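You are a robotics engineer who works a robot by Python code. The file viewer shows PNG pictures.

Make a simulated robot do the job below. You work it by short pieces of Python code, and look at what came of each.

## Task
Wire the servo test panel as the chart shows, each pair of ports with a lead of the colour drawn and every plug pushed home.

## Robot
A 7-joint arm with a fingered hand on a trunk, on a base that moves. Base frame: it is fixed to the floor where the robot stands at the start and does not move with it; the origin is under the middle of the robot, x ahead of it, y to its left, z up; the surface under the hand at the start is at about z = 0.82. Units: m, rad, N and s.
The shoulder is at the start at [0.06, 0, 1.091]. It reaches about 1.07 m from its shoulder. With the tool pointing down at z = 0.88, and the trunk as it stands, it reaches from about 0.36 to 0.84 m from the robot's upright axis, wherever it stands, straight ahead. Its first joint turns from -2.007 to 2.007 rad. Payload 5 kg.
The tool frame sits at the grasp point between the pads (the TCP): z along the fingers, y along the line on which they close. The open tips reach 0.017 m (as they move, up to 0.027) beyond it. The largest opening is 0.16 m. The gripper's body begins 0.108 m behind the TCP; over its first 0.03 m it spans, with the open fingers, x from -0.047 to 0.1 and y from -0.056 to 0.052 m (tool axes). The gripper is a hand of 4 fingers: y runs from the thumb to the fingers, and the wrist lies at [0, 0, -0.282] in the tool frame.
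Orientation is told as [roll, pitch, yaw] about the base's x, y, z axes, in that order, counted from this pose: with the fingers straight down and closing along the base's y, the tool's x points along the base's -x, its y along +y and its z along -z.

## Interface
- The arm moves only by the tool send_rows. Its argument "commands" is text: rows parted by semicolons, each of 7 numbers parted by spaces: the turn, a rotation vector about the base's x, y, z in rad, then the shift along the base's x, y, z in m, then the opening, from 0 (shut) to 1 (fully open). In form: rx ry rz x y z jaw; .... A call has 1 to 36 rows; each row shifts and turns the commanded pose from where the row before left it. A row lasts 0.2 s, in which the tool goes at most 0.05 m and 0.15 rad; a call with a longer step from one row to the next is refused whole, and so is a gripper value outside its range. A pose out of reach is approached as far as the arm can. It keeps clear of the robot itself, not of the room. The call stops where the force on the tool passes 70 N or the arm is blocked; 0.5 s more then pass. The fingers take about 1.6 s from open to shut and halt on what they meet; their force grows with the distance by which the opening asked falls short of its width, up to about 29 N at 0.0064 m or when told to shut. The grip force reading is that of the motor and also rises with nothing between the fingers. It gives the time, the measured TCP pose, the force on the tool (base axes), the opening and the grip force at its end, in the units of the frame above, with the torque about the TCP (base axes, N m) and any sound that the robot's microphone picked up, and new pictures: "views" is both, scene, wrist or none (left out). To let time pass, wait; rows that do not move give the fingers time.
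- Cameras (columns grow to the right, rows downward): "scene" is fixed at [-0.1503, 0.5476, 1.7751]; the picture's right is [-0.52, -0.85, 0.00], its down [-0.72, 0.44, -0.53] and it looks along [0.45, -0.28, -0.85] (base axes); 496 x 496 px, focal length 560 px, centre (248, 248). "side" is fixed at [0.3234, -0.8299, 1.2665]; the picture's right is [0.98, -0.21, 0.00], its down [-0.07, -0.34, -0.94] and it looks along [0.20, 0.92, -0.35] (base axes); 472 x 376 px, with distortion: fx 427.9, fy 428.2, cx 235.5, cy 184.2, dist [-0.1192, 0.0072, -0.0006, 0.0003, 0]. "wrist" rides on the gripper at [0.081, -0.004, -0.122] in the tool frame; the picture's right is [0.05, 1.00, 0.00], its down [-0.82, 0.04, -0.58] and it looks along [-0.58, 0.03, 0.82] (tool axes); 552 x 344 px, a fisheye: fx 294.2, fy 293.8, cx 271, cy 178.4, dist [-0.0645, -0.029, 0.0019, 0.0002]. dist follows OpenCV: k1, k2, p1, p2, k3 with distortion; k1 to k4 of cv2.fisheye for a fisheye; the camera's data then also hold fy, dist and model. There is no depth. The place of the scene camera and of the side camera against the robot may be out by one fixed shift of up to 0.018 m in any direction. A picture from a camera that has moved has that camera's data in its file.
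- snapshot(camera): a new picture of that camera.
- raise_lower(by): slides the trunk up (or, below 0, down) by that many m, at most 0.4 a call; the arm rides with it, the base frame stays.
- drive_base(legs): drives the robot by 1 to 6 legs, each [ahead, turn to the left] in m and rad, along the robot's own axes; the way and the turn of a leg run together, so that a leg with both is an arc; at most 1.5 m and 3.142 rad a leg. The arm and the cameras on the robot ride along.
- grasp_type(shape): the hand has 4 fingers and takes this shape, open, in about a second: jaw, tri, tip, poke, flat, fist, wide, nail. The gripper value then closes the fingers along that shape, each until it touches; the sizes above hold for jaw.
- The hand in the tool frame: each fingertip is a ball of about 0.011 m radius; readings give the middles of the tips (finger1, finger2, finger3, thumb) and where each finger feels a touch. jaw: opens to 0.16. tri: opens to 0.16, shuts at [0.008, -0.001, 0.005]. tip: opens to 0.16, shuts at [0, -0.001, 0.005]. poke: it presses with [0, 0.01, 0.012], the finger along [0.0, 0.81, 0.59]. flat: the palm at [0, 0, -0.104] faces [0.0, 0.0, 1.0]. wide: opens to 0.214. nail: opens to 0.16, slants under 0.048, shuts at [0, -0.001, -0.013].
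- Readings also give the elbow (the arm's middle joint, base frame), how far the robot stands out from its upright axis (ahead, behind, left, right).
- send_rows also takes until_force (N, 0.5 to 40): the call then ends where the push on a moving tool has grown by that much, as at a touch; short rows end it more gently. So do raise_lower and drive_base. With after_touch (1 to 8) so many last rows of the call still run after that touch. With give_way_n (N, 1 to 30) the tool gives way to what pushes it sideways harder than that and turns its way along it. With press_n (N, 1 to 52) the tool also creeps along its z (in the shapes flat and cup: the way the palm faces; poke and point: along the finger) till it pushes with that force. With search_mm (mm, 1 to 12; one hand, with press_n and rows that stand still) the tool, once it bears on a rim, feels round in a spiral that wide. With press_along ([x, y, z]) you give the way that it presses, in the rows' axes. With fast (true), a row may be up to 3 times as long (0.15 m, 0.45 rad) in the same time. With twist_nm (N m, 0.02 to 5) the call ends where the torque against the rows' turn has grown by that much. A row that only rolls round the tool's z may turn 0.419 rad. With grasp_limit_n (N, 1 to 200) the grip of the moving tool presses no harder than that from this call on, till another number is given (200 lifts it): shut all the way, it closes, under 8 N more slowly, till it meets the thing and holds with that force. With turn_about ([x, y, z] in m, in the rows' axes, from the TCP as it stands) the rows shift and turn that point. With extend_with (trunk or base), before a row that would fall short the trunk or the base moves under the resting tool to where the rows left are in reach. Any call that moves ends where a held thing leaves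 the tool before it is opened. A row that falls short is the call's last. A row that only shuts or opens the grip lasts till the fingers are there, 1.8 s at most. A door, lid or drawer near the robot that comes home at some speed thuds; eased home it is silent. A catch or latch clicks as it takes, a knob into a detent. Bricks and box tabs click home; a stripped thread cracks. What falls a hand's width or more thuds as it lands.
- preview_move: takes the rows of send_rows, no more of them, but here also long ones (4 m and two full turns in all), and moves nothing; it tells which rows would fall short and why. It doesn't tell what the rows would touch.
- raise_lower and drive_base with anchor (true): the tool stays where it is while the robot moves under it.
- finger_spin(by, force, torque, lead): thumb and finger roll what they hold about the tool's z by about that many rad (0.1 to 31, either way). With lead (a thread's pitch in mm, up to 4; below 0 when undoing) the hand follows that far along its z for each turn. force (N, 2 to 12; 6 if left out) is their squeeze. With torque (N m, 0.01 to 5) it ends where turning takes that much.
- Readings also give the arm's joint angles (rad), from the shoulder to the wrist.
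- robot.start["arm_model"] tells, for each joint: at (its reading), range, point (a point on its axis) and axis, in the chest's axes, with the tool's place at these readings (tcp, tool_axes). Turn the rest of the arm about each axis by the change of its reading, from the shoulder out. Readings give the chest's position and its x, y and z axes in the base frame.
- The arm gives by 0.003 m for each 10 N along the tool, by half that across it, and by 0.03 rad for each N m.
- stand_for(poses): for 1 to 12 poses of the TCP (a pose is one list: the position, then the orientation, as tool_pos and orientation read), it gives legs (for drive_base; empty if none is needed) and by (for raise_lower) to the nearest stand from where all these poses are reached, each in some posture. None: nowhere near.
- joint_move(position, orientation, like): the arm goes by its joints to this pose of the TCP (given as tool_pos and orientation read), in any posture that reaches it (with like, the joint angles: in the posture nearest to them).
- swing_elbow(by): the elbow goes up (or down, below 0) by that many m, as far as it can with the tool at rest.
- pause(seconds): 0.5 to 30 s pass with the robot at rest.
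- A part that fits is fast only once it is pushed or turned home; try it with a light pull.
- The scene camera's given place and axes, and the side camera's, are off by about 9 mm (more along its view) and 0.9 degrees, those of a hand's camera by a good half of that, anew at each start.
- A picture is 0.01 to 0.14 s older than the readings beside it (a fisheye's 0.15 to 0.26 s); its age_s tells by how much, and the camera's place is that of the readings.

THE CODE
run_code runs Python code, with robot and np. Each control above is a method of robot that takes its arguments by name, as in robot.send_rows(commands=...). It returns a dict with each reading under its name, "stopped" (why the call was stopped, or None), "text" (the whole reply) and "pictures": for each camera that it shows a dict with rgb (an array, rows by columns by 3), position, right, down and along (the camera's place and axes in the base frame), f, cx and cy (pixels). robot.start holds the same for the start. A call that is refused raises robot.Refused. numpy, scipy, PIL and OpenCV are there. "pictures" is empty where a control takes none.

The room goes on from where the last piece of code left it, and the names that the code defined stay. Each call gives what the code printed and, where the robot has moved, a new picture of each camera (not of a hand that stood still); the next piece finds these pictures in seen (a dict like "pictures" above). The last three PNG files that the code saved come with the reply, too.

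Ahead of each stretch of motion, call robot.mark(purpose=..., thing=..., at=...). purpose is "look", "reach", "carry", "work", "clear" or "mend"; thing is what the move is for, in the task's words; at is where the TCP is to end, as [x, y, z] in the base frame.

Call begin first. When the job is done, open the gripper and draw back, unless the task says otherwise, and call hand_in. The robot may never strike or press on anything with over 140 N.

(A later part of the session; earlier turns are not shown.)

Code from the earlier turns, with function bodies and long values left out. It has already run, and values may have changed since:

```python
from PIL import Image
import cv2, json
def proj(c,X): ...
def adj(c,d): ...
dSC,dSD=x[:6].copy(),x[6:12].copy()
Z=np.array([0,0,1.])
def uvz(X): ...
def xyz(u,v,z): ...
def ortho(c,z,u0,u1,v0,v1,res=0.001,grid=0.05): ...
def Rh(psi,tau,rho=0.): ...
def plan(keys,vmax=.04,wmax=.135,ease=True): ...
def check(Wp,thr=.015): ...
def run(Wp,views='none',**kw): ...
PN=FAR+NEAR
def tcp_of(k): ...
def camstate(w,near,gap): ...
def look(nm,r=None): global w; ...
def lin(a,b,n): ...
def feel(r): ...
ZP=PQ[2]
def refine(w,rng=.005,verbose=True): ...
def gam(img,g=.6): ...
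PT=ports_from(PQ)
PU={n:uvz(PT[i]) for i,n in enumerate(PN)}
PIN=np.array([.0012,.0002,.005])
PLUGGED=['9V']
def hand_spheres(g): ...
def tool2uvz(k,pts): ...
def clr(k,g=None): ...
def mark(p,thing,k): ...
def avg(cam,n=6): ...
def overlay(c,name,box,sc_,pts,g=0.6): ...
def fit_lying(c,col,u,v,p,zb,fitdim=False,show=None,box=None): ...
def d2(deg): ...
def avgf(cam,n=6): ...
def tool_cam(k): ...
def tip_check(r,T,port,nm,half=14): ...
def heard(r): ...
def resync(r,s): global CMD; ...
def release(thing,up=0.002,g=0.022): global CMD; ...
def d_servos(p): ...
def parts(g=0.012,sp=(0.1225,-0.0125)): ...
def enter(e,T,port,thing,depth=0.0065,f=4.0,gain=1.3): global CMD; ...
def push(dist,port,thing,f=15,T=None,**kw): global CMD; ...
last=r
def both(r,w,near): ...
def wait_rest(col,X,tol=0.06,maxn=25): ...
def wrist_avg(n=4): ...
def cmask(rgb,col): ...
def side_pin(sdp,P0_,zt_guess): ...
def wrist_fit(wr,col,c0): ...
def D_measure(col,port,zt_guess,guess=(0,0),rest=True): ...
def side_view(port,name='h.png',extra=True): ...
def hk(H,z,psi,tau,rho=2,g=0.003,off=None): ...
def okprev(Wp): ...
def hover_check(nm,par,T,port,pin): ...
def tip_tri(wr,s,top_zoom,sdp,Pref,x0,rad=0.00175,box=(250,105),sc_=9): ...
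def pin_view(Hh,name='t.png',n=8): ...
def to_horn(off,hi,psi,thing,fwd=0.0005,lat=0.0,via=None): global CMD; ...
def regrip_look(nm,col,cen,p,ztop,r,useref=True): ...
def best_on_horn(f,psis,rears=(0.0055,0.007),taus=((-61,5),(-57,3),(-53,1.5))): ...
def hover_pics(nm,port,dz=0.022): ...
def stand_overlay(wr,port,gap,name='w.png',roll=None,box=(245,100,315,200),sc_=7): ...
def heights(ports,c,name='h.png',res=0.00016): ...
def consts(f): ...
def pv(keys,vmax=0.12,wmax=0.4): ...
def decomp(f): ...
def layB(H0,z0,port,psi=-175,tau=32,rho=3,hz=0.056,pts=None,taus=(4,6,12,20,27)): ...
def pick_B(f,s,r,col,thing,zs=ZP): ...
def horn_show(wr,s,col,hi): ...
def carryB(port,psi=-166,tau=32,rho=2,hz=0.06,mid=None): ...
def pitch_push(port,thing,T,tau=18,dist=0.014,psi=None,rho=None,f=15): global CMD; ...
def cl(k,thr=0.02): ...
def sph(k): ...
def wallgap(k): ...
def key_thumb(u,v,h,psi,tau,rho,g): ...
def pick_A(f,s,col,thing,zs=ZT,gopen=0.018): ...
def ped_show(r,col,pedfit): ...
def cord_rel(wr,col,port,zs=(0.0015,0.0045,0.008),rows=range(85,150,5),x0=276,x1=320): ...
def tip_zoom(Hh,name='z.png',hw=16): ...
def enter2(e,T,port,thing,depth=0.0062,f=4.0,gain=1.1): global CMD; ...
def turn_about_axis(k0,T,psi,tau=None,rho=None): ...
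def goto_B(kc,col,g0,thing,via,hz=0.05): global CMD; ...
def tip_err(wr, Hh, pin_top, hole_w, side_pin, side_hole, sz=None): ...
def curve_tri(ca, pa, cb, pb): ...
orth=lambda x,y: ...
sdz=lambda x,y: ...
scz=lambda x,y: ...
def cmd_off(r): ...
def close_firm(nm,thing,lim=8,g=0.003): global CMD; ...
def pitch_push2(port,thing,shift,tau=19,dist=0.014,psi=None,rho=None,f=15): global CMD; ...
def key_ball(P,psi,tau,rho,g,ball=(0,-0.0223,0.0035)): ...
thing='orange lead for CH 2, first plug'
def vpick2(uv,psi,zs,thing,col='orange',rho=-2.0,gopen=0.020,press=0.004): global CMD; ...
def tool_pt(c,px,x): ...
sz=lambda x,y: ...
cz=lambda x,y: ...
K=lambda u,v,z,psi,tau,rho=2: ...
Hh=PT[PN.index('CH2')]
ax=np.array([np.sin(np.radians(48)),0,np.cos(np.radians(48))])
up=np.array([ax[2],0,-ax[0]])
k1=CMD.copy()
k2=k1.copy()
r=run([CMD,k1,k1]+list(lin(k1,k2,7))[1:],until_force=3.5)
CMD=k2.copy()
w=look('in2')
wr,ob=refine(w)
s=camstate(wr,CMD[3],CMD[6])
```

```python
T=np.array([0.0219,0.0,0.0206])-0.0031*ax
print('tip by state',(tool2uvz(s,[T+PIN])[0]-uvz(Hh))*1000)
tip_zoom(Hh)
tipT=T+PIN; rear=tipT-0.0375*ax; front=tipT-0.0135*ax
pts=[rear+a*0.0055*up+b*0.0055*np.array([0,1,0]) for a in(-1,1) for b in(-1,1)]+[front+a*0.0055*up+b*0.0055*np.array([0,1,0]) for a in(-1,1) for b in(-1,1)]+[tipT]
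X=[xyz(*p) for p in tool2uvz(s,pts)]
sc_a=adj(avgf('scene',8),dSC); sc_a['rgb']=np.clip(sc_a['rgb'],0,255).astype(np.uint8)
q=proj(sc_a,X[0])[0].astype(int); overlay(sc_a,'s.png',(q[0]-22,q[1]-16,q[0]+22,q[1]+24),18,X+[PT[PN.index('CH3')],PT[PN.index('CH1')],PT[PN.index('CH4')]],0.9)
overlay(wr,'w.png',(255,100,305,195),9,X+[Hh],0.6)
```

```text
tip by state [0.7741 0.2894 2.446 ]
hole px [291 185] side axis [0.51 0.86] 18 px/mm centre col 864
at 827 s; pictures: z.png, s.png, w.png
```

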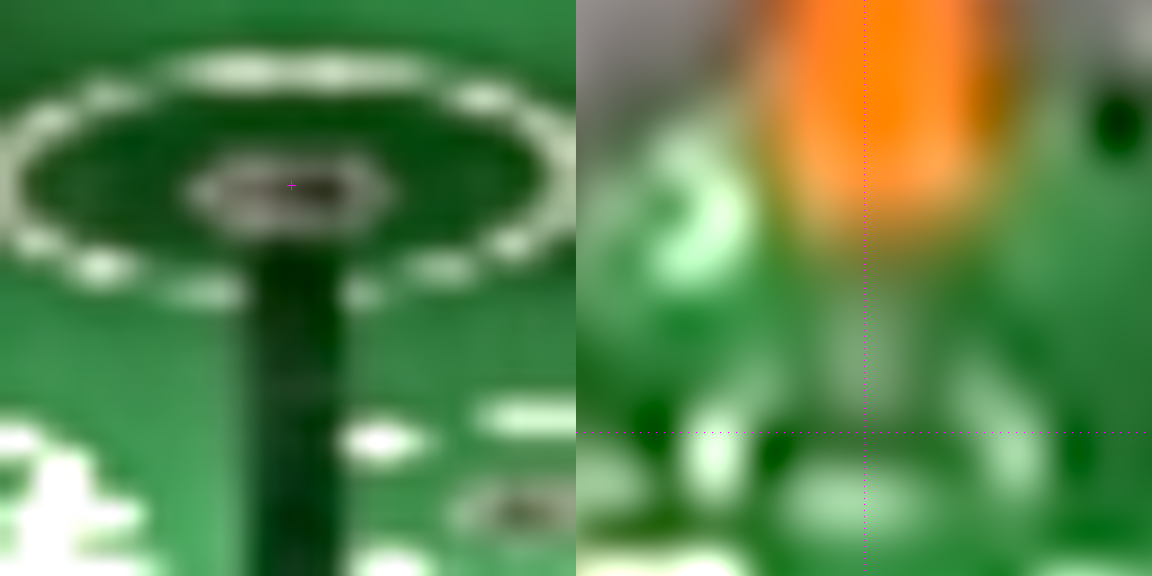

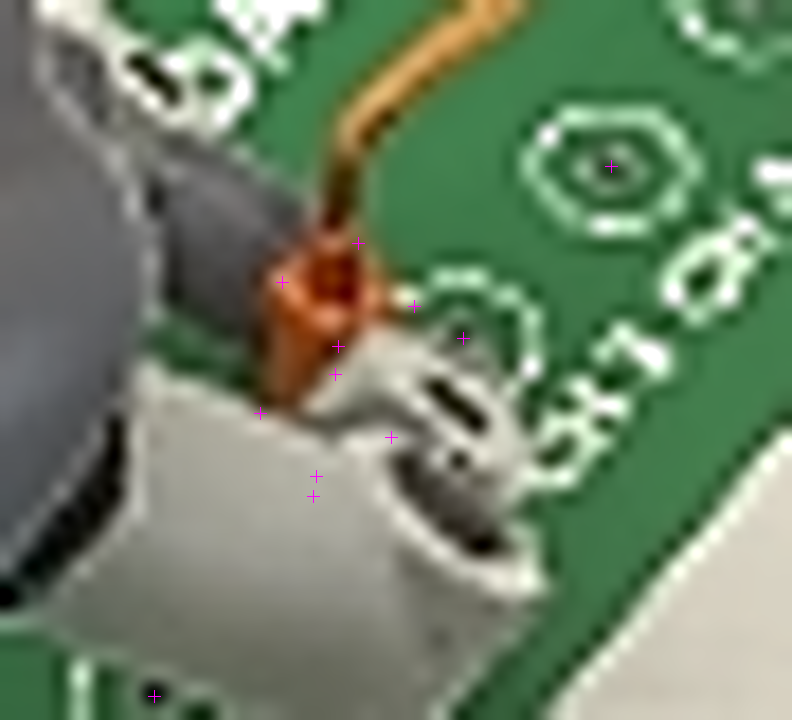

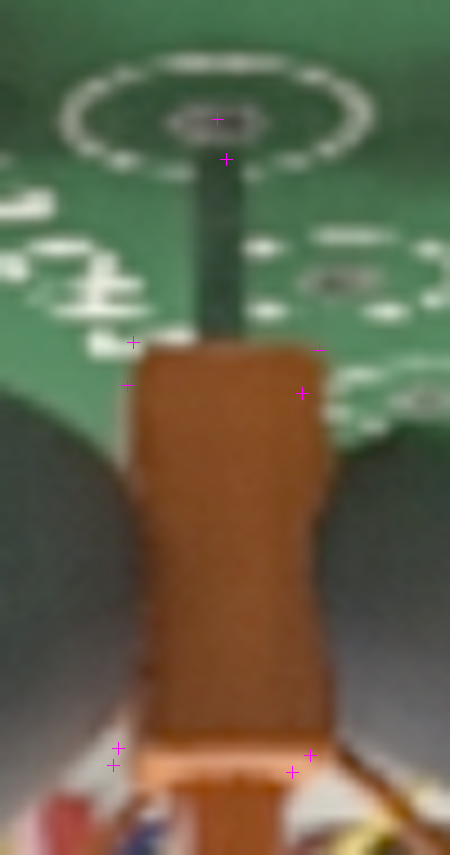

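```python
import inspect
w=look('ch2_a'); wr,ob=refine(w); s=camstate(wr,CMD[3],CMD[6]); print(s)
tip_zoom(Hh)
Image.fromarray(cv2.resize(gam(w['rgb'],0.8),None,fx=2,fy=2,interpolation=cv2.INTER_CUBIC)).save('w2.png')
sd=adj(avgf('side',4),dSD)
Image.fromarray(cv2.resize(gam(np.array(sd['rgb']).astype(np.uint8),0.8),None,fx=2.5,fy=2.5,interpolation=cv2.INTER_CUBIC)).save('s2.png')
```

```text
rings ['CH1', 'CH2', 'CH4', 'BASE'] d [ 0.1 -0.1  0.1 -1.7 -3.6 -0.9] rms 0.11
[  -0.1409    0.0527    0.8859 -199.8496   45.2181    2.419     0.    ]
hole px [291 185] side axis [0.51 0.86] 18 px/mm centre col 864
at 827 s; pictures: z.png, w2.png, s2.png
```

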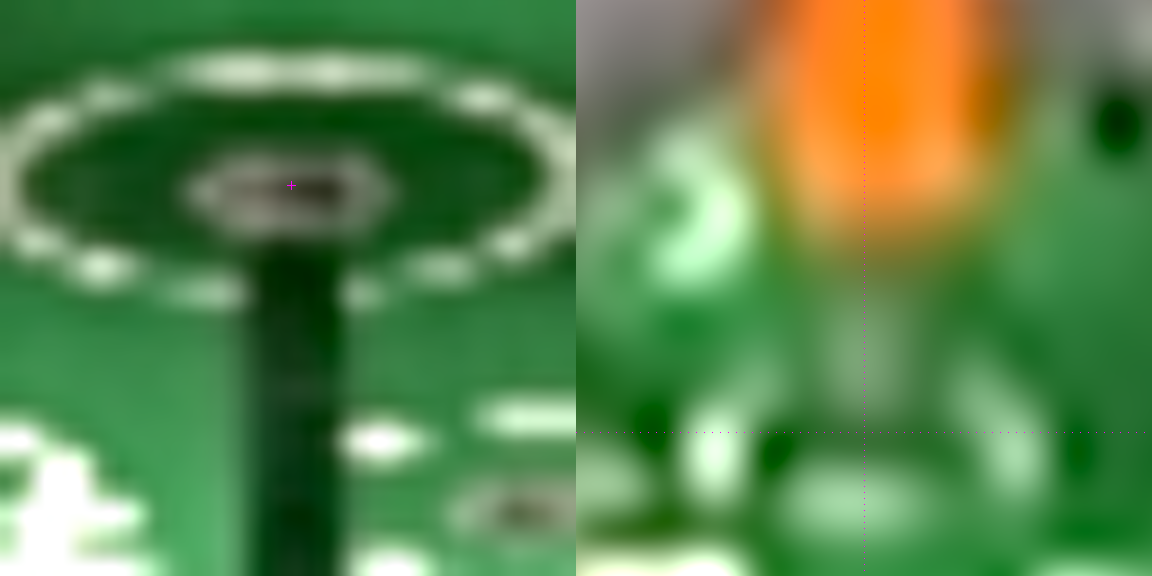

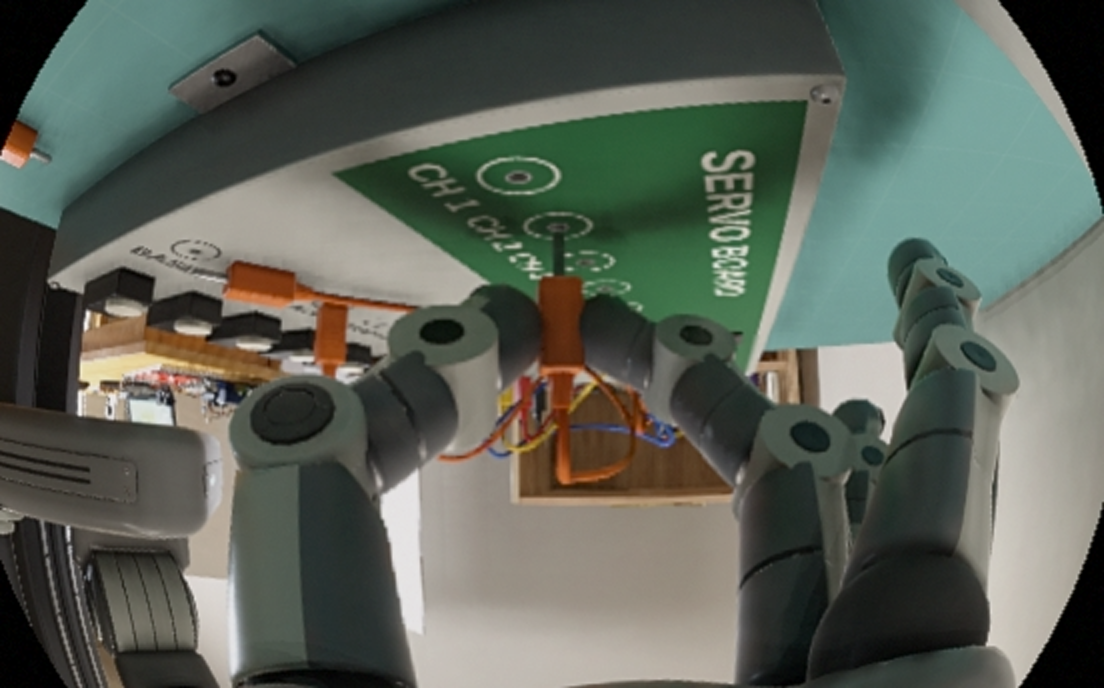

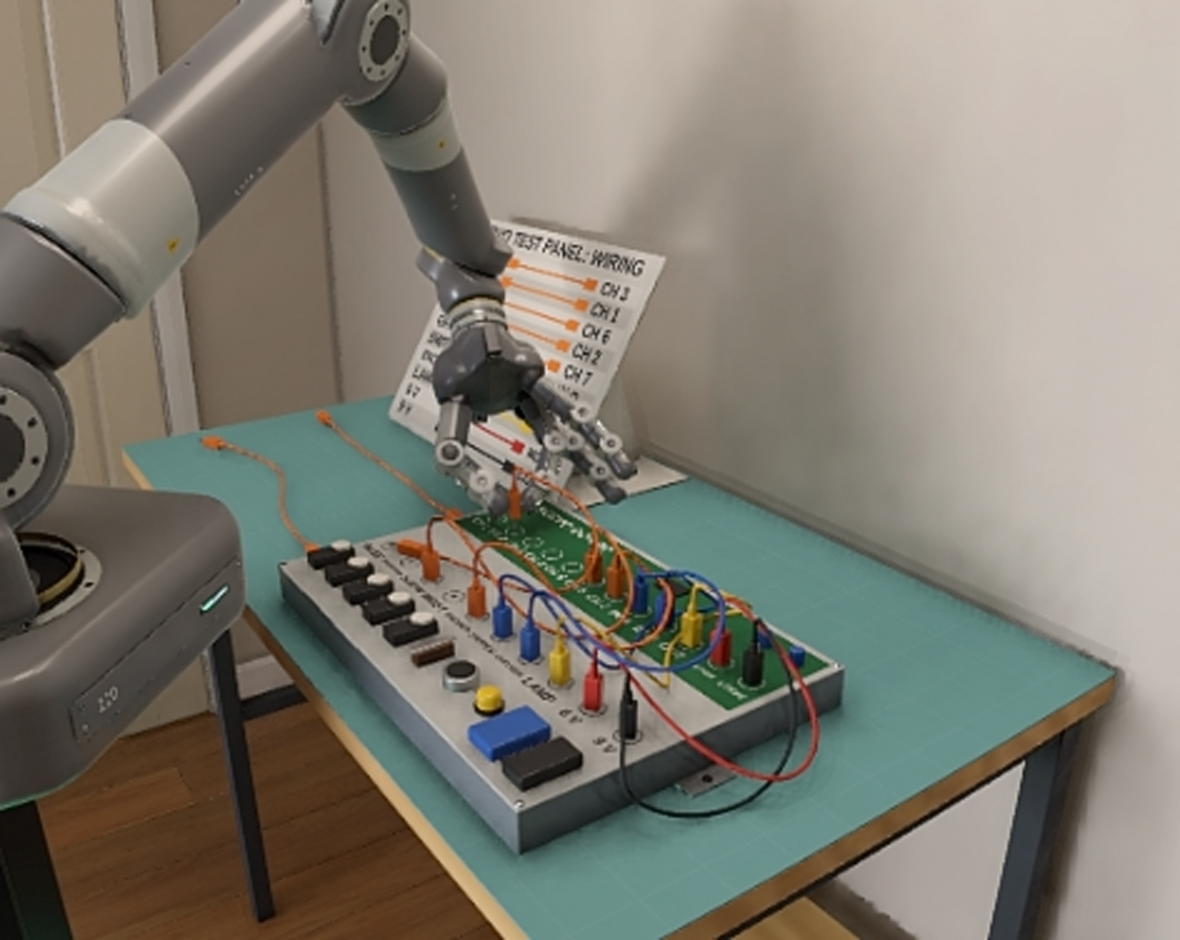

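```python
sc=adj(avgf('scene',10),dSC)
q=proj(sc,Hh+0.008*Z)[0]; hf=30
box=(int(q[0])-hf,int(q[1])-hf,int(q[0])+hf,int(q[1])+hf)
im=cv2.resize(np.ascontiguousarray(gam(np.array(sc['rgb']).astype(np.uint8),0.7)[box[1]:box[3],box[0]:box[2]]),(720,720),interpolation=cv2.INTER_CUBIC)
x_,y_=((proj(sc,Hh)[0]-box[:2]+.5)*720/(2*hf)).astype(int); cv2.drawMarker(im,(int(x_),int(y_)),(255,0,255),cv2.MARKER_CROSS,9,1)
Image.fromarray(im).save('t.png')
print(uvz(sc['position']),uvz(sd['position']),uvz(wr['position']),uvz(Hh))
```

```text
[-0.7901 -0.3291  1.7986] [ 0.6723 -0.4251  1.2769] [-0.2895  0.0953  0.9186] [-0.1419  0.0537  0.8565]
at 827 s; pictures: t.png
```

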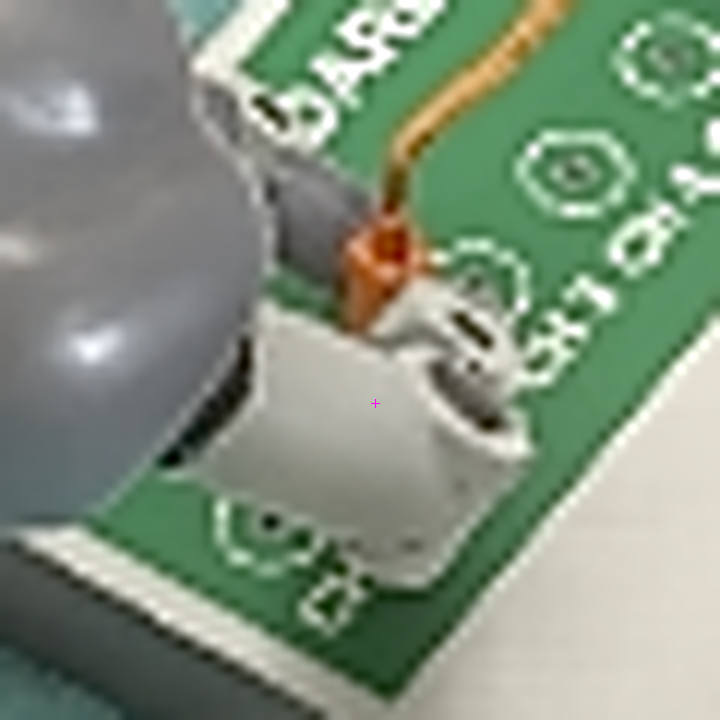

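```python
k=CMD.copy(); k[:2]+=0.0009*d2(160); k[2]-=0.0008
mark('work',thing,k)
r=run([CMD,k,k,k],views='wrist'); CMD=k.copy()
w=look('ch2_b'); wr,ob=refine(w); s=camstate(wr,CMD[3],CMD[6]); print(s)
tip_zoom(Hh)
```

```text
t=828.2 uvz=[-0.1438  0.0531  0.8881] F(uvz)=[ 0.5  0.6 -0.7] gap=0.0082 gf=3.7 q=[-1.1   0.87  0.39  1.49 -1.34  1.96  0.66] stop=None
rings ['CH1', 'CH2', 'CH3', 'CH4', 'BASE'] d [-1.   1.1  1.  -0.5 -3.2 -0.2] rms 0.28
[  -0.1418    0.0525    0.8855 -199.8244   45.1273    2.4269    0.    ]
hole px [290 189] side axis [0.51 0.86] 18 px/mm centre col 864
at 828 s; pictures: scene, wrist, side, z.png
```

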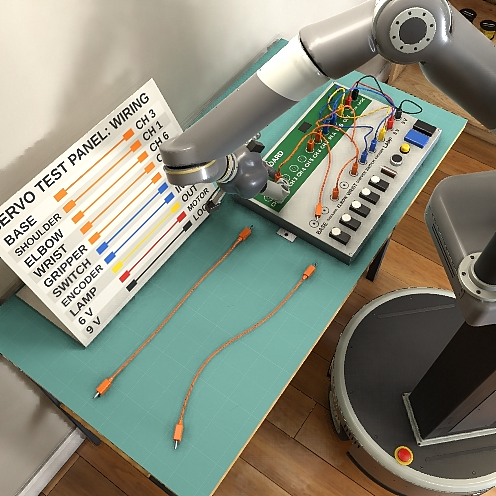

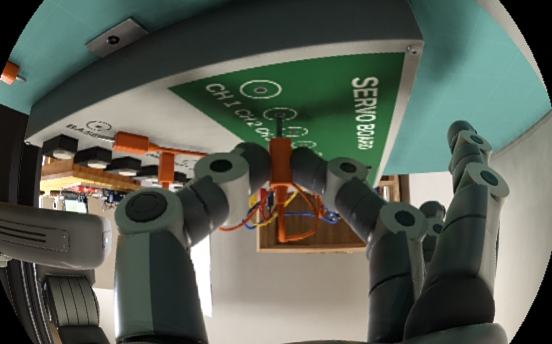

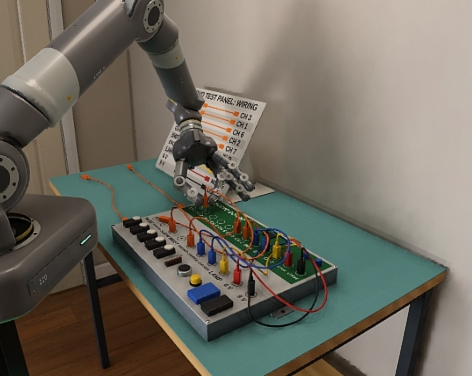

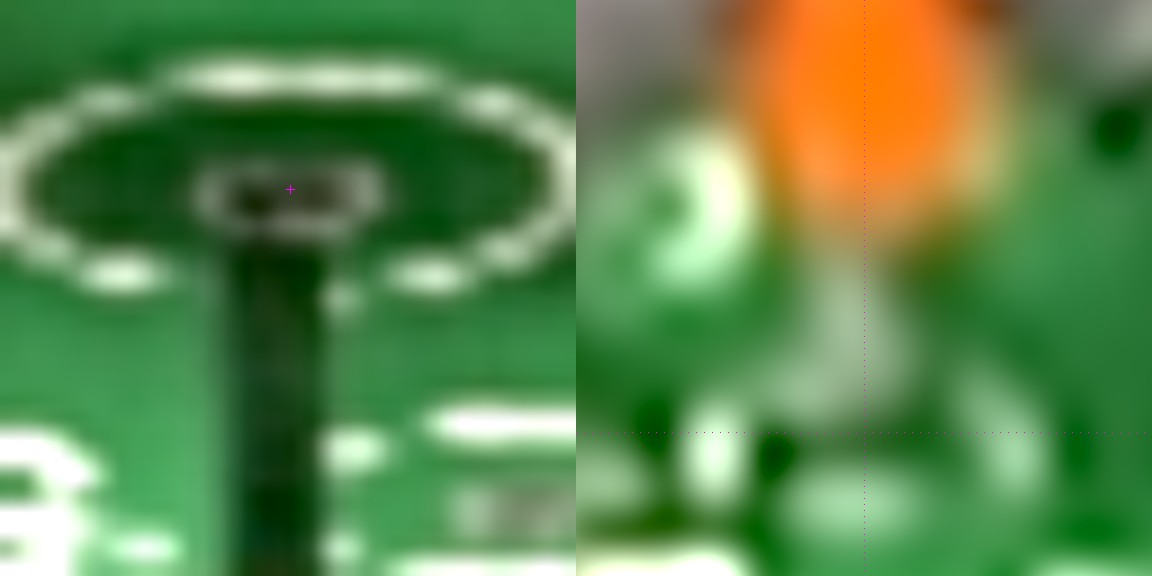

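```python
k=CMD.copy(); k[:2]+=0.00055*d2(55); k2=k.copy(); k2[2]-=0.0035
mark('work',thing,k2)
r=run([CMD,k]+list(lin(k,k2,4)),until_force=2.5,views='none'); CMD=k2.copy(); feel(r)
print('off',cmd_off(r))
w=look('ch2_c'); wr,ob=refine(w); s=camstate(wr,CMD[3],CMD[6]); print(s)
tip_zoom(Hh)
```

```text
t=829.9 uvz=[-0.1435  0.0536  0.885 ] F(uvz)=[-0.3  0.4  0.1] gap=0.0082 gf=3.0 q=[-1.1   0.87  0.39  1.48 -1.33  1.95  0.67] stop=None
['moment: [-0.01, 0.0, 0.01]', 'fingertips: [[0.0299, 0.1071, -0.0016], [-0.0005, 0.013, 0.0058], [-0.0303, 0.1066, -0.0008], [0.0, -0.0158, 0.0047]]', 'touch: [-, [-0.0001, 0.0068, 0.0041], -, [-0.0002, -0.005, 0.0044]]', "joints allow a turn about the tool's z of: [2.443, -3.665]"]
off [-0.0006 -0.0003 -0.0001]
rings ['CH1', 'CH2', 'BASE'] d [-0.7 -1.1 -0.5 -0.2 -3.5  1.1] rms 0.09
[  -0.1414    0.0529    0.8819 -199.7634   45.1109    2.4525    0.    ]
hole px [292 182] side axis [0.51 0.86] 18 px/mm centre col 864
at 830 s; pictures: scene, wrist, side, z.png
```

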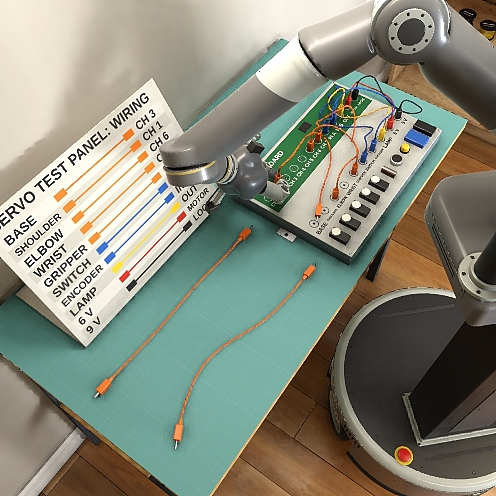

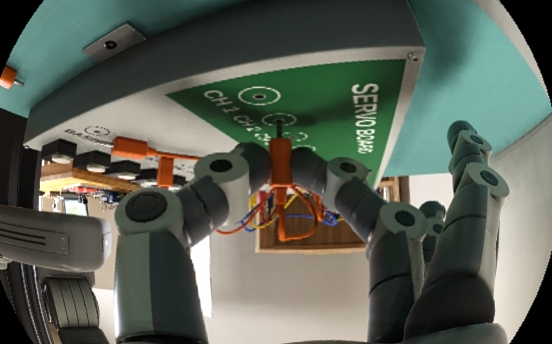

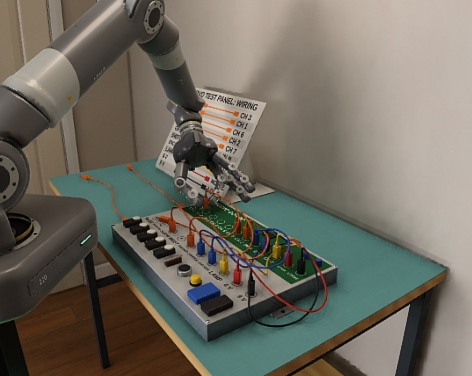

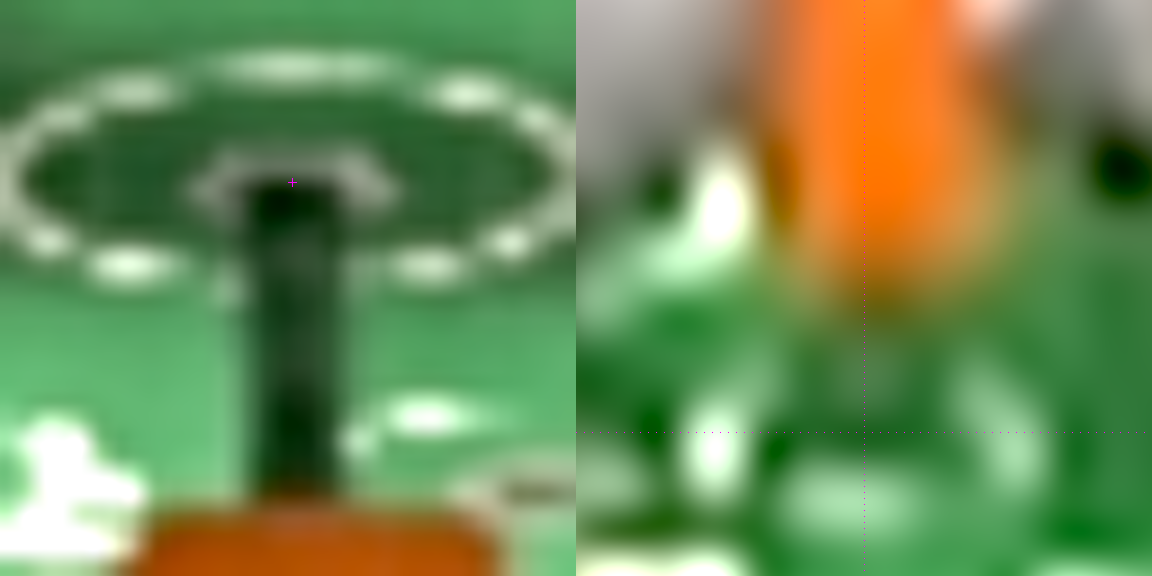

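```python
k2=CMD.copy(); k2[2]-=0.0035
mark('work',thing,k2)
r=run(list(lin(CMD,k2,3)),until_force=2.5,views='none',grasp_limit_n=14); CMD=k2.copy(); feel(r)
off=cmd_off(r); print('off',off)
w=look('ch2_d'); wr,ob=refine(w); s=camstate(wr,CMD[3],CMD[6]); print(s)
overlay(wr,'w.png',(235,80,335,210),7,[Hh],0.6)
kk=CMD.copy(); kk[4]=24; kk[2]=ZP+0.0185; check([kk,kk])
```

```text
t=831.3 uvz=[-0.145   0.0534  0.8827] F(uvz)=[-0.2 -0.3  0.2] gap=0.0079 gf=11.3 q=[-1.1   0.88  0.39  1.48 -1.33  1.95  0.67] stop=stopped in row 3: the force on the tool changed by as much as was asked; the commanded pose now lies on the row's line, as far along as the tool got
['moment: [-0.04, 0.0, 0.02]', 'fingertips: [[0.03, 0.0945, 0.0038], [0.0, 0.0118, 0.0045], [-0.0297, 0.0952, 0.004], [0.0002, -0.015, 0.0024]]', 'touch: [-, [-0.0005, 0.0073, 0.0046], -, [0.0004, -0.0047, 0.0036]]', "joints allow a turn about the tool's z of: [2.443, -3.665]"]
off [-0.     -0.0003  0.0013]
rings ['CH1', 'CH2', 'BASE'] d [-0.1  0.4  1.5 -0.3 -1.5  1.1] rms 0.13
[  -0.1424    0.0534    0.8791 -199.7562   45.1032    2.4355    0.    ]
rows 1 tight: {'fing/panel': (9, 0), 'thumb/panel': (8, 0)}
at 831 s; pictures: scene, wrist, side, w.png
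```

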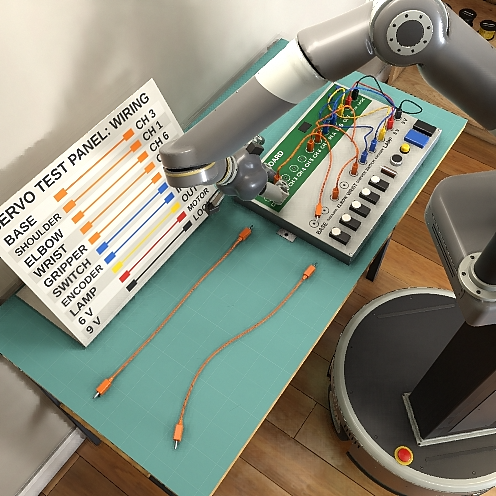

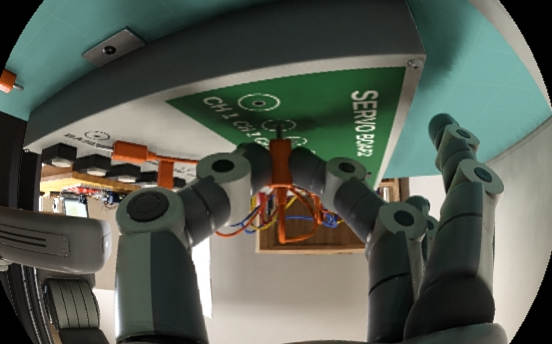

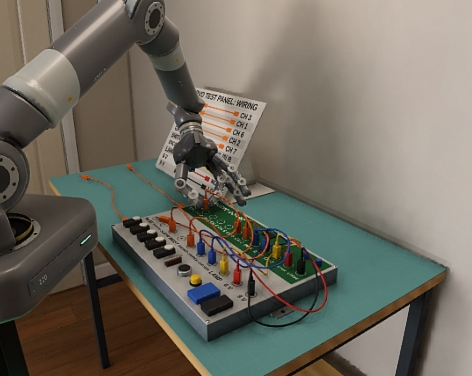

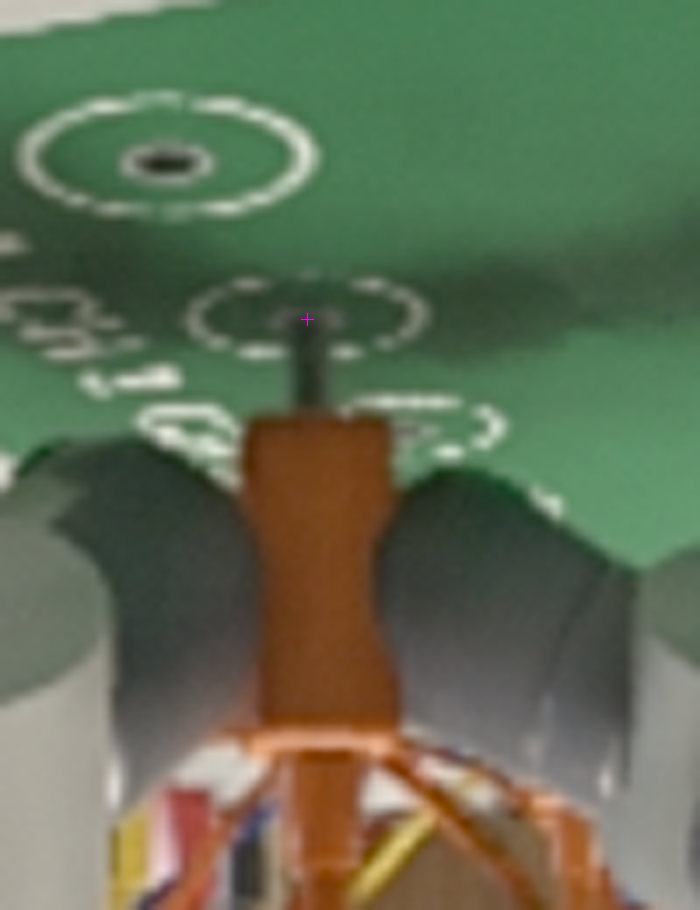

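```python
CMD[:3]+=off
out=pitch_push2('CH2',thing,np.array([0.0003,0.0]),tau=27,dist=0.0125,rho=2,f=15)
```

```text
rows 1 tight: {'fing/panel': (9, 0), 'thumb/panel': (8, 0)}
every row is in reach
t=832.5 uvz=[-0.143   0.052   0.8809] F(uvz)=[ 0.9  1.3 -0.4] gap=0.0063 gf=6.2 q=[-0.87  0.72  0.56  1.71 -1.14  1.55  0.86] stop=None
['moment: [-0.05, -0.09, 0.0]', 'fingertips: [[0.0304, 0.0944, 0.0038], [-0.0001, 0.0101, 0.0052], [-0.0302, 0.0935, 0.005], [-0.0006, -0.0148, 0.0039]]', 'touch: [-, [-0.0002, 0.0061, 0.0047], -, [0.0004, -0.0064, 0.0044]]', "joints allow a turn about the tool's z of: [2.269, -3.84]"]
t=835.0 uvz=[-0.1433  0.0534  0.8767] F(uvz)=[-0.4 -0.2  3.1] gap=0.0071 gf=16.0 q=[-0.88  0.73  0.56  1.7  -1.14  1.54  0.86] stop=stopped in row 9: the force on the tool changed by as much as was asked; the commanded pose now lies on the row's line, as far along as the tool got
['moment: [-0.02, 0.0, -0.01]', 'fingertips: [[0.0297, 0.0945, 0.0039], [-0.0001, 0.0101, 0.0052], [-0.0302, 0.0935, 0.005], [0.0006, -0.0136, 0.0031]]', 'touch: [-, [0.0006, 0.0062, 0.0042], -, [-0.0008, -0.0067, 0.0036]]', "joints allow a turn about the tool's z of: [2.269, -3.84]"]
rings ['CH1', 'CH5', 'BASE'] d [-1.8 -1.1  1.4 -0.3 -1.7  1.3] rms 0.06
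[] pinch h mm 15.8 cmd-act -2.3 tip depth None
at 835 s; pictures: scene, wrist, side, w.png, t.png
```

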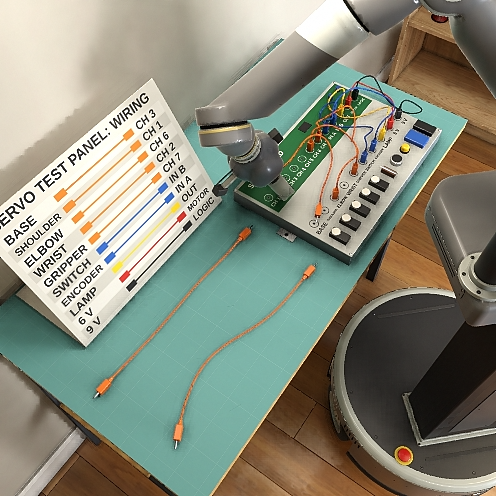

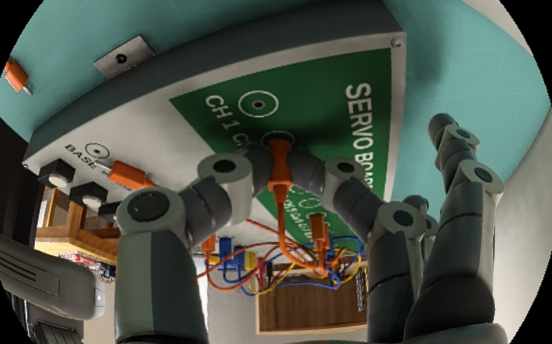

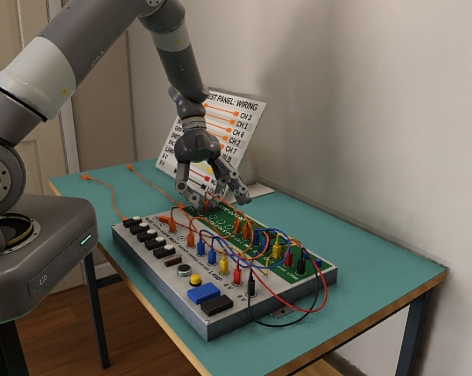

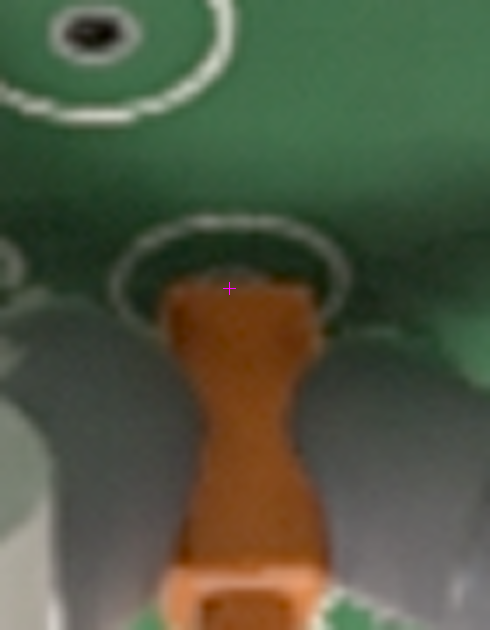

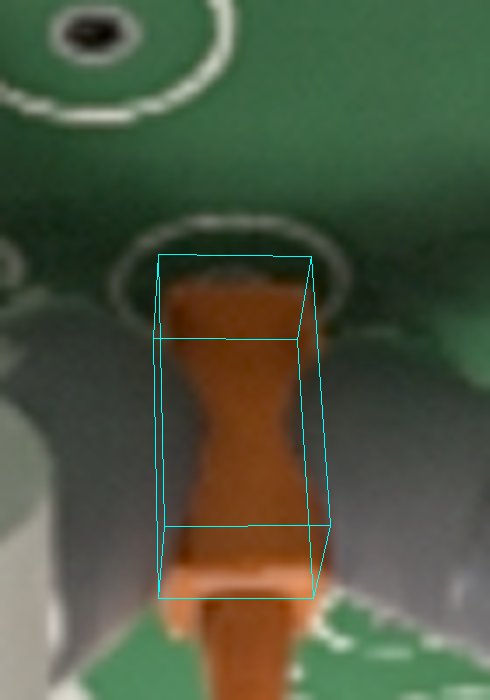

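```python
print(cmd_off(last), CMD)
out=push(0.0095,'CH2',thing,17,None,grasp_limit_n=20)
stand_overlay(out[2],'CH2',0.001,'t.png')
```

```text
[-0.0001  0.0004  0.0005] [  -0.1412    0.0531    0.8699 -200.       27.        2.        0.    ]
t=836.9 uvz=[-0.143   0.0533  0.8765] F(uvz)=[1.1 0.7 4.9] gap=0.0069 gf=20.4 q=[-0.88  0.73  0.55  1.7  -1.14  1.54  0.86] stop=stopped in row 7: the force on the tool changed by as much as was asked; the commanded pose now lies on the row's line, as far along as the tool got
['moment: [-0.04, 0.02, 0.01]', 'fingertips: [[0.0297, 0.0945, 0.0039], [-0.0001, 0.0101, 0.0052], [-0.0302, 0.0935, 0.005], [0.0006, -0.0136, 0.0031]]', 'touch: [-, [-0.0007, 0.0062, 0.0047], -, [0.0015, -0.0075, 0.0051]]', "joints allow a turn about the tool's z of: [2.269, -3.84]"]
rings ['CH1', 'CH5', 'BASE'] d [-1.8 -1.1  1.5  0.  -1.8  1.6] rms 0.08
[] pinch h mm 15.7 cmd-act -3.1 tip depth None
at 837 s; pictures: scene, wrist, side, w.png, t.png
```

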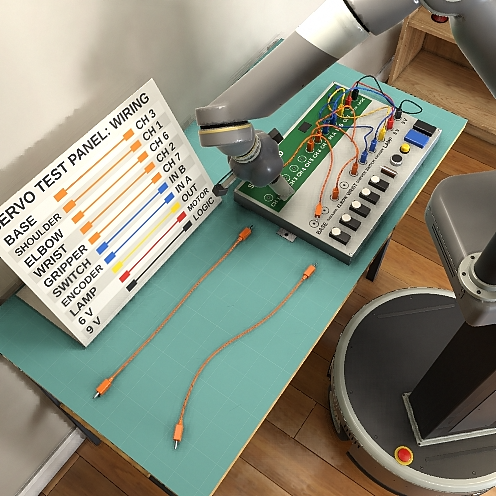

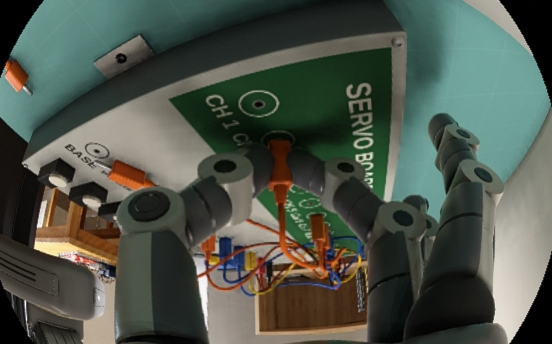

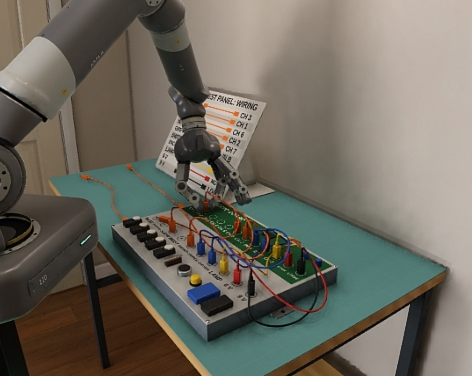

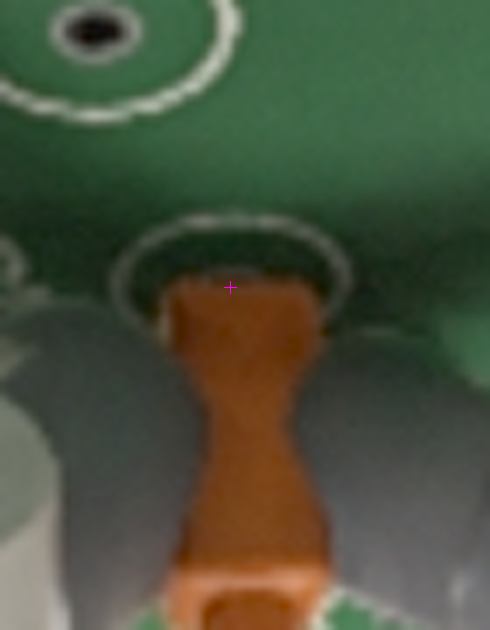

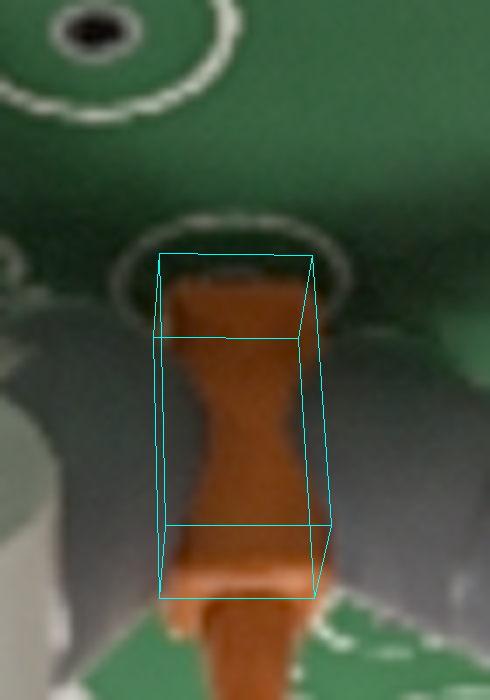

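```python
off=cmd_off(last); CMD[:3]+=off; print(off,CMD)
k1=CMD.copy(); k1[2]=ZP+0.0158; k1[6]=0.0150
k2=k1.copy(); k2[2]=ZP+0.0228
mark('work',thing,k2)
r=run([CMD,np.r_[k1[:6],0.0],k1,k1,(k1+k2)/2,k2,k2],views='wrist'); CMD=k2.copy(); feel(r)
w=look('ch2_e'); wr,ob=refine(w); s=camstate(wr,CMD[3],CMD[6]); print(s,(s[2]-ZP)*1000)
stand_overlay(wr,'CH2',0.0044,'t.png')
```

```text
[-0.0001  0.0004  0.0012] [  -0.1413    0.0535    0.8702 -200.       27.        2.        0.    ]
t=839.2 uvz=[-0.1427  0.053   0.8848] F(uvz)=[-0.2 -0.4  0.3] gap=0.0141 gf=0.0 q=[-0.88  0.71  0.56  1.71 -1.14  1.55  0.85] stop=None
['moment: [-0.01, 0.0, -0.02]', 'fingertips: [[0.0301, 0.1255, -0.0143], [0.0, 0.0187, 0.0071], [-0.0296, 0.1217, -0.0122], [0.0004, -0.021, 0.0036]]', "joints allow a turn about the tool's z of: [2.269, -3.84]"]
rings ['CH1', 'CH2', 'CH5', 'BASE'] d [-0.9  0.6  1.2 -0.9 -2.3  0.7] rms 0.10
[  -0.141     0.0524    0.8804 -200.181    27.2183    2.5986    0.015 ] 23.90802650301227
at 839 s; pictures: scene, wrist, side, t.png
```

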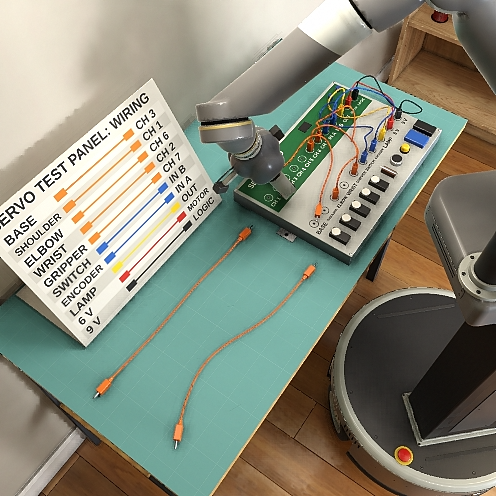

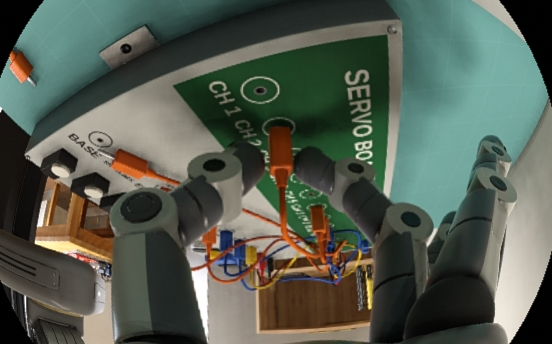

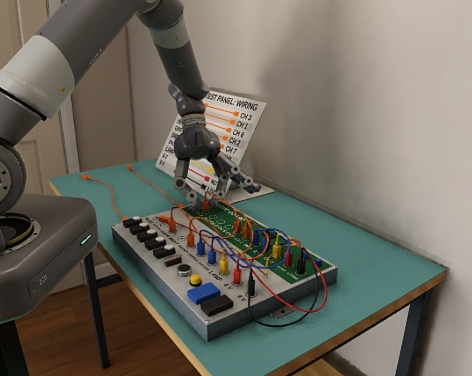

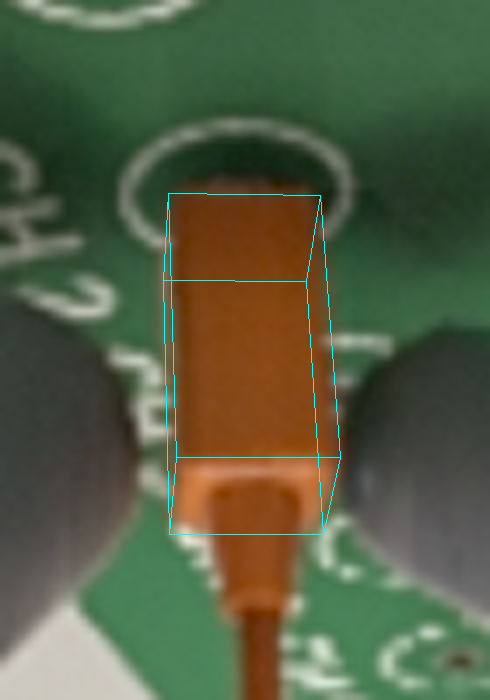

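```python
k1=CMD.copy(); k1[:2]+=0.0009*d2(75); k1[2]-=0.0010
k2=k1.copy(); k2[6]=0.003
mark('work',thing,k2)
r=run([CMD,k1,k2,k2],views='none',grasp_limit_n=16); CMD=k2.copy(); feel(r)
out=push(0.0125,'CH2',thing,17,None,grasp_limit_n=16)
stand_overlay(out[2],'CH2',0.001,'t.png')
```

```text
t=840.7 uvz=[-0.1427  0.0549  0.8822] F(uvz)=[ 1.3  0.7 -0.2] gap=0.0087 gf=16.2 q=[-0.88  0.72  0.55  1.7  -1.14  1.55  0.85] stop=None
['moment: [0.0, 0.03, -0.03]', 'fingertips: [[0.0297, 0.1101, -0.0028], [0.0002, 0.0127, 0.0059], [-0.0302, 0.108, -0.0006], [0.0002, -0.0157, 0.0038]]', 'touch: [-, [0.0, 0.0054, 0.0051], -, [0.0002, -0.0065, 0.0044]]', "joints allow a turn about the tool's z of: [2.269, -3.84]"]
t=843.1 uvz=[-0.143   0.0541  0.8791] F(uvz)=[ 1.3 -1.3  2.9] gap=0.0088 gf=15.8 q=[-0.88  0.72  0.55  1.7  -1.14  1.54  0.86] stop=stopped in row 9: the force on the tool changed by as much as was asked; the commanded pose now lies on the row's line, as far along as the tool got
['moment: [-0.02, 0.01, 0.01]', 'fingertips: [[0.0297, 0.0946, 0.0032], [0.0002, 0.0127, 0.0059], [-0.0296, 0.1016, 0.002], [-0.0005, -0.0158, 0.0026]]', 'touch: [-, [0.0003, 0.0055, 0.0047], -, [-0.0004, -0.0063, 0.0044]]', "joints allow a turn about the tool's z of: [2.269, -3.84]"]
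rings ['CH1', 'CH5', 'BASE'] d [-0.6 -1.5  0.7  0.2 -2.1  2.7] rms 0.08
['heard: snap'] pinch h mm 18.4 cmd-act -2.4 tip depth None
at 843 s; pictures: scene, wrist, side, w.png, t.png
```

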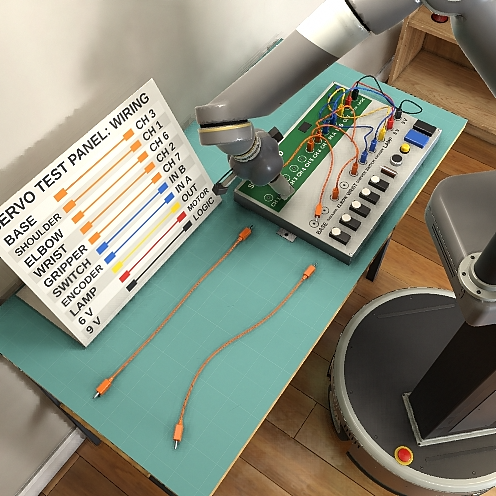

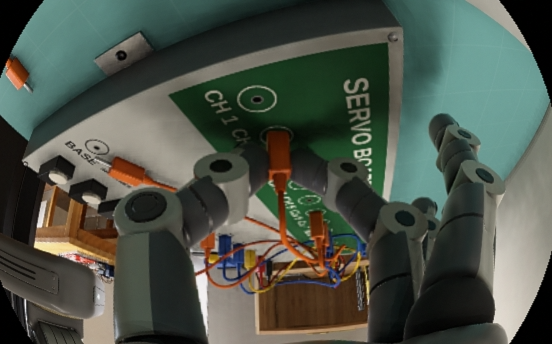

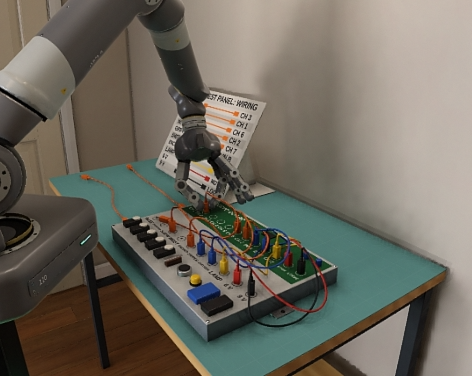

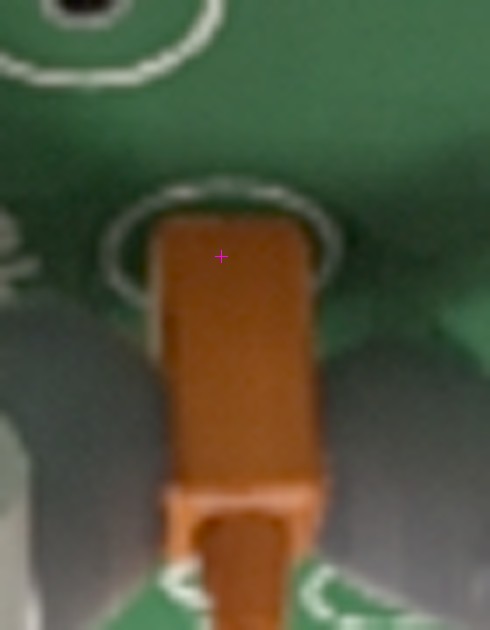

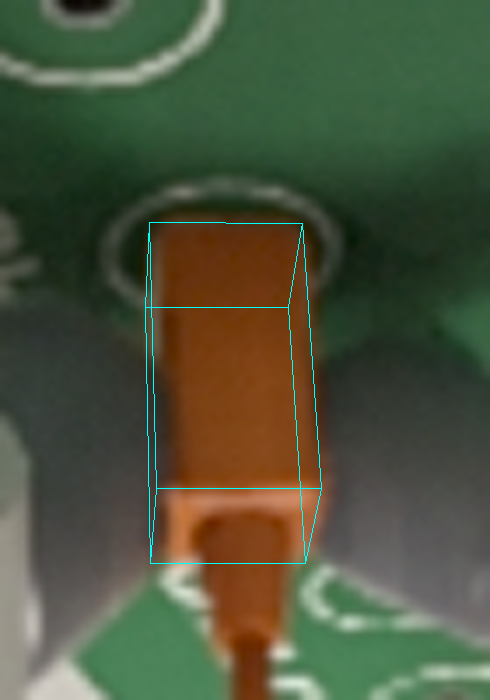

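```python
if 'CH2' not in PLUGGED: PLUGGED.append('CH2')
def cordgap(Wp,names=None,h=0.075,thr=0.02):
    m={}
    for i,k in enumerate(Wp):
        M=Rh(*k[3:6]); p=tcp_of(k)
        for nm,a,b,c,rad in hand_spheres(k[6]):
            q=uvz(p+M@[a,b,c])
            for n in (names or PLUGGED):
                d=np.linalg.norm(q-np.r_[PU[n][:2],np.clip(q[2],ZP+0.025,ZP+h)])-rad-0.002
                if d<m.get(nm+'/'+n,(9,))[0]: m[nm+'/'+n]=(d,i)
    print('cords:',{n:(round(float(x)*1000),i) for n,(x,i) in m.items() if x<thr})
scp=adj(avg('scene',4),dSC); fB,er=fit_lying(scp,'orange',-0.144,-0.052,-152,ZP); print(fB,er)
off=cmd_off(last); print(off)
K=CMD.copy(); K[:3]+=off; K[2]+=0.003; K[6]=0.022
kc=K.copy(); kc[:2]+=0.016*d2(K[3]); kc[2]+=0.02
via=[np.array([-0.176,0.045,ZP+0.055,-190,18,1,0.022]),np.array([-0.168,-0.005,ZP+0.062,-168,6,0,0.022])]
kh=np.array([fB[0],fB[1],ZP+0.05,fB[2],0,-1,0.022])
Wp=plan([K,kc]+via+[kh],vmax=0.03,wmax=0.13); check(Wp); cordgap(Wp)
for dp in (0,5,10):
    for g in (0.019,0.007):
        kp=np.array([fB[0],fB[1],ZP+0.0135,fB[2]+dp,0,-1,g]); print(dp,g,clr(kp),cl(kp,0.014))
ortho_src=inspect.getsource(ortho); print(ortho_src)
```

```text
[  -0.1477   -0.052  -158.2775    0.024     0.012 ] 0.12113658195733346
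[-0.0001 -0.0005 -0.0005]
rows 10 tight: {'fing/panel': (10, 0), 'fing/CH2': (2, 0), 'thumb/panel': (8, 0), 'thumb/CH2': (3, 1)}
cords: {'fing/CH2': (8, 0), 'thumb/CH2': (10, 1), 'sp3/CH2': (17, 10), 'sp3d/CH2': (7, 10)}
0 0.019 {'th': (4.8, 0), 'fi': (2.7, 0), 'nail': (0.0, 0), 'sp': (17.9, 0)} {'fing/panel': 3, 'thumb/panel': 4, 'sp3/CH2': 11, 'sp3d/CH2': 8}
0 0.007 {'th': (4.7, 0), 'fi': (2.8, 0), 'nail': (-0.1, 0), 'sp': (17.9, 0)} {'fing/panel': 3, 'thumb/panel': 4, 'sp1/panel': 4, 'sp3/panel': 2, 'sp3/CH2': -5, 'sp3d/CH2': -2}
5 0.019 {'th': (4.8, 0), 'fi': (2.7, 0), 'nail': (0.0, 0), 'sp': (17.9, 0)} {'fing/panel': 3, 'thumb/panel': 4}
5 0.007 {'th': (4.7, 0), 'fi': (2.8, 0), 'nail': (-0.1, 0), 'sp': (17.9, 0)} {'fing/panel': 3, 'thumb/panel': 4, 'sp1/panel': 8, 'sp3/panel': 2, 'sp3/CH2': 4, 'sp3d/CH2': 3}
10 0.019 {'th': (4.8, 0), 'fi': (2.7, 0), 'nail': (0.0, 0), 'sp': (17.9, 0)} {'fing/panel': 3, 'thumb/panel': 4}
10 0.007 {'th': (4.7, 0), 'fi': (2.8, 0), 'nail': (-0.1, 0), 'sp': (17.9, 0)} {'fing/panel': 3, 'thumb/panel': 4, 'sp1/panel': 13, 'sp3/panel': 2, 'sp3/CH2': 13, 'sp3d/CH2': 10}
at 843 s; pictures: scene, wrist, side
```

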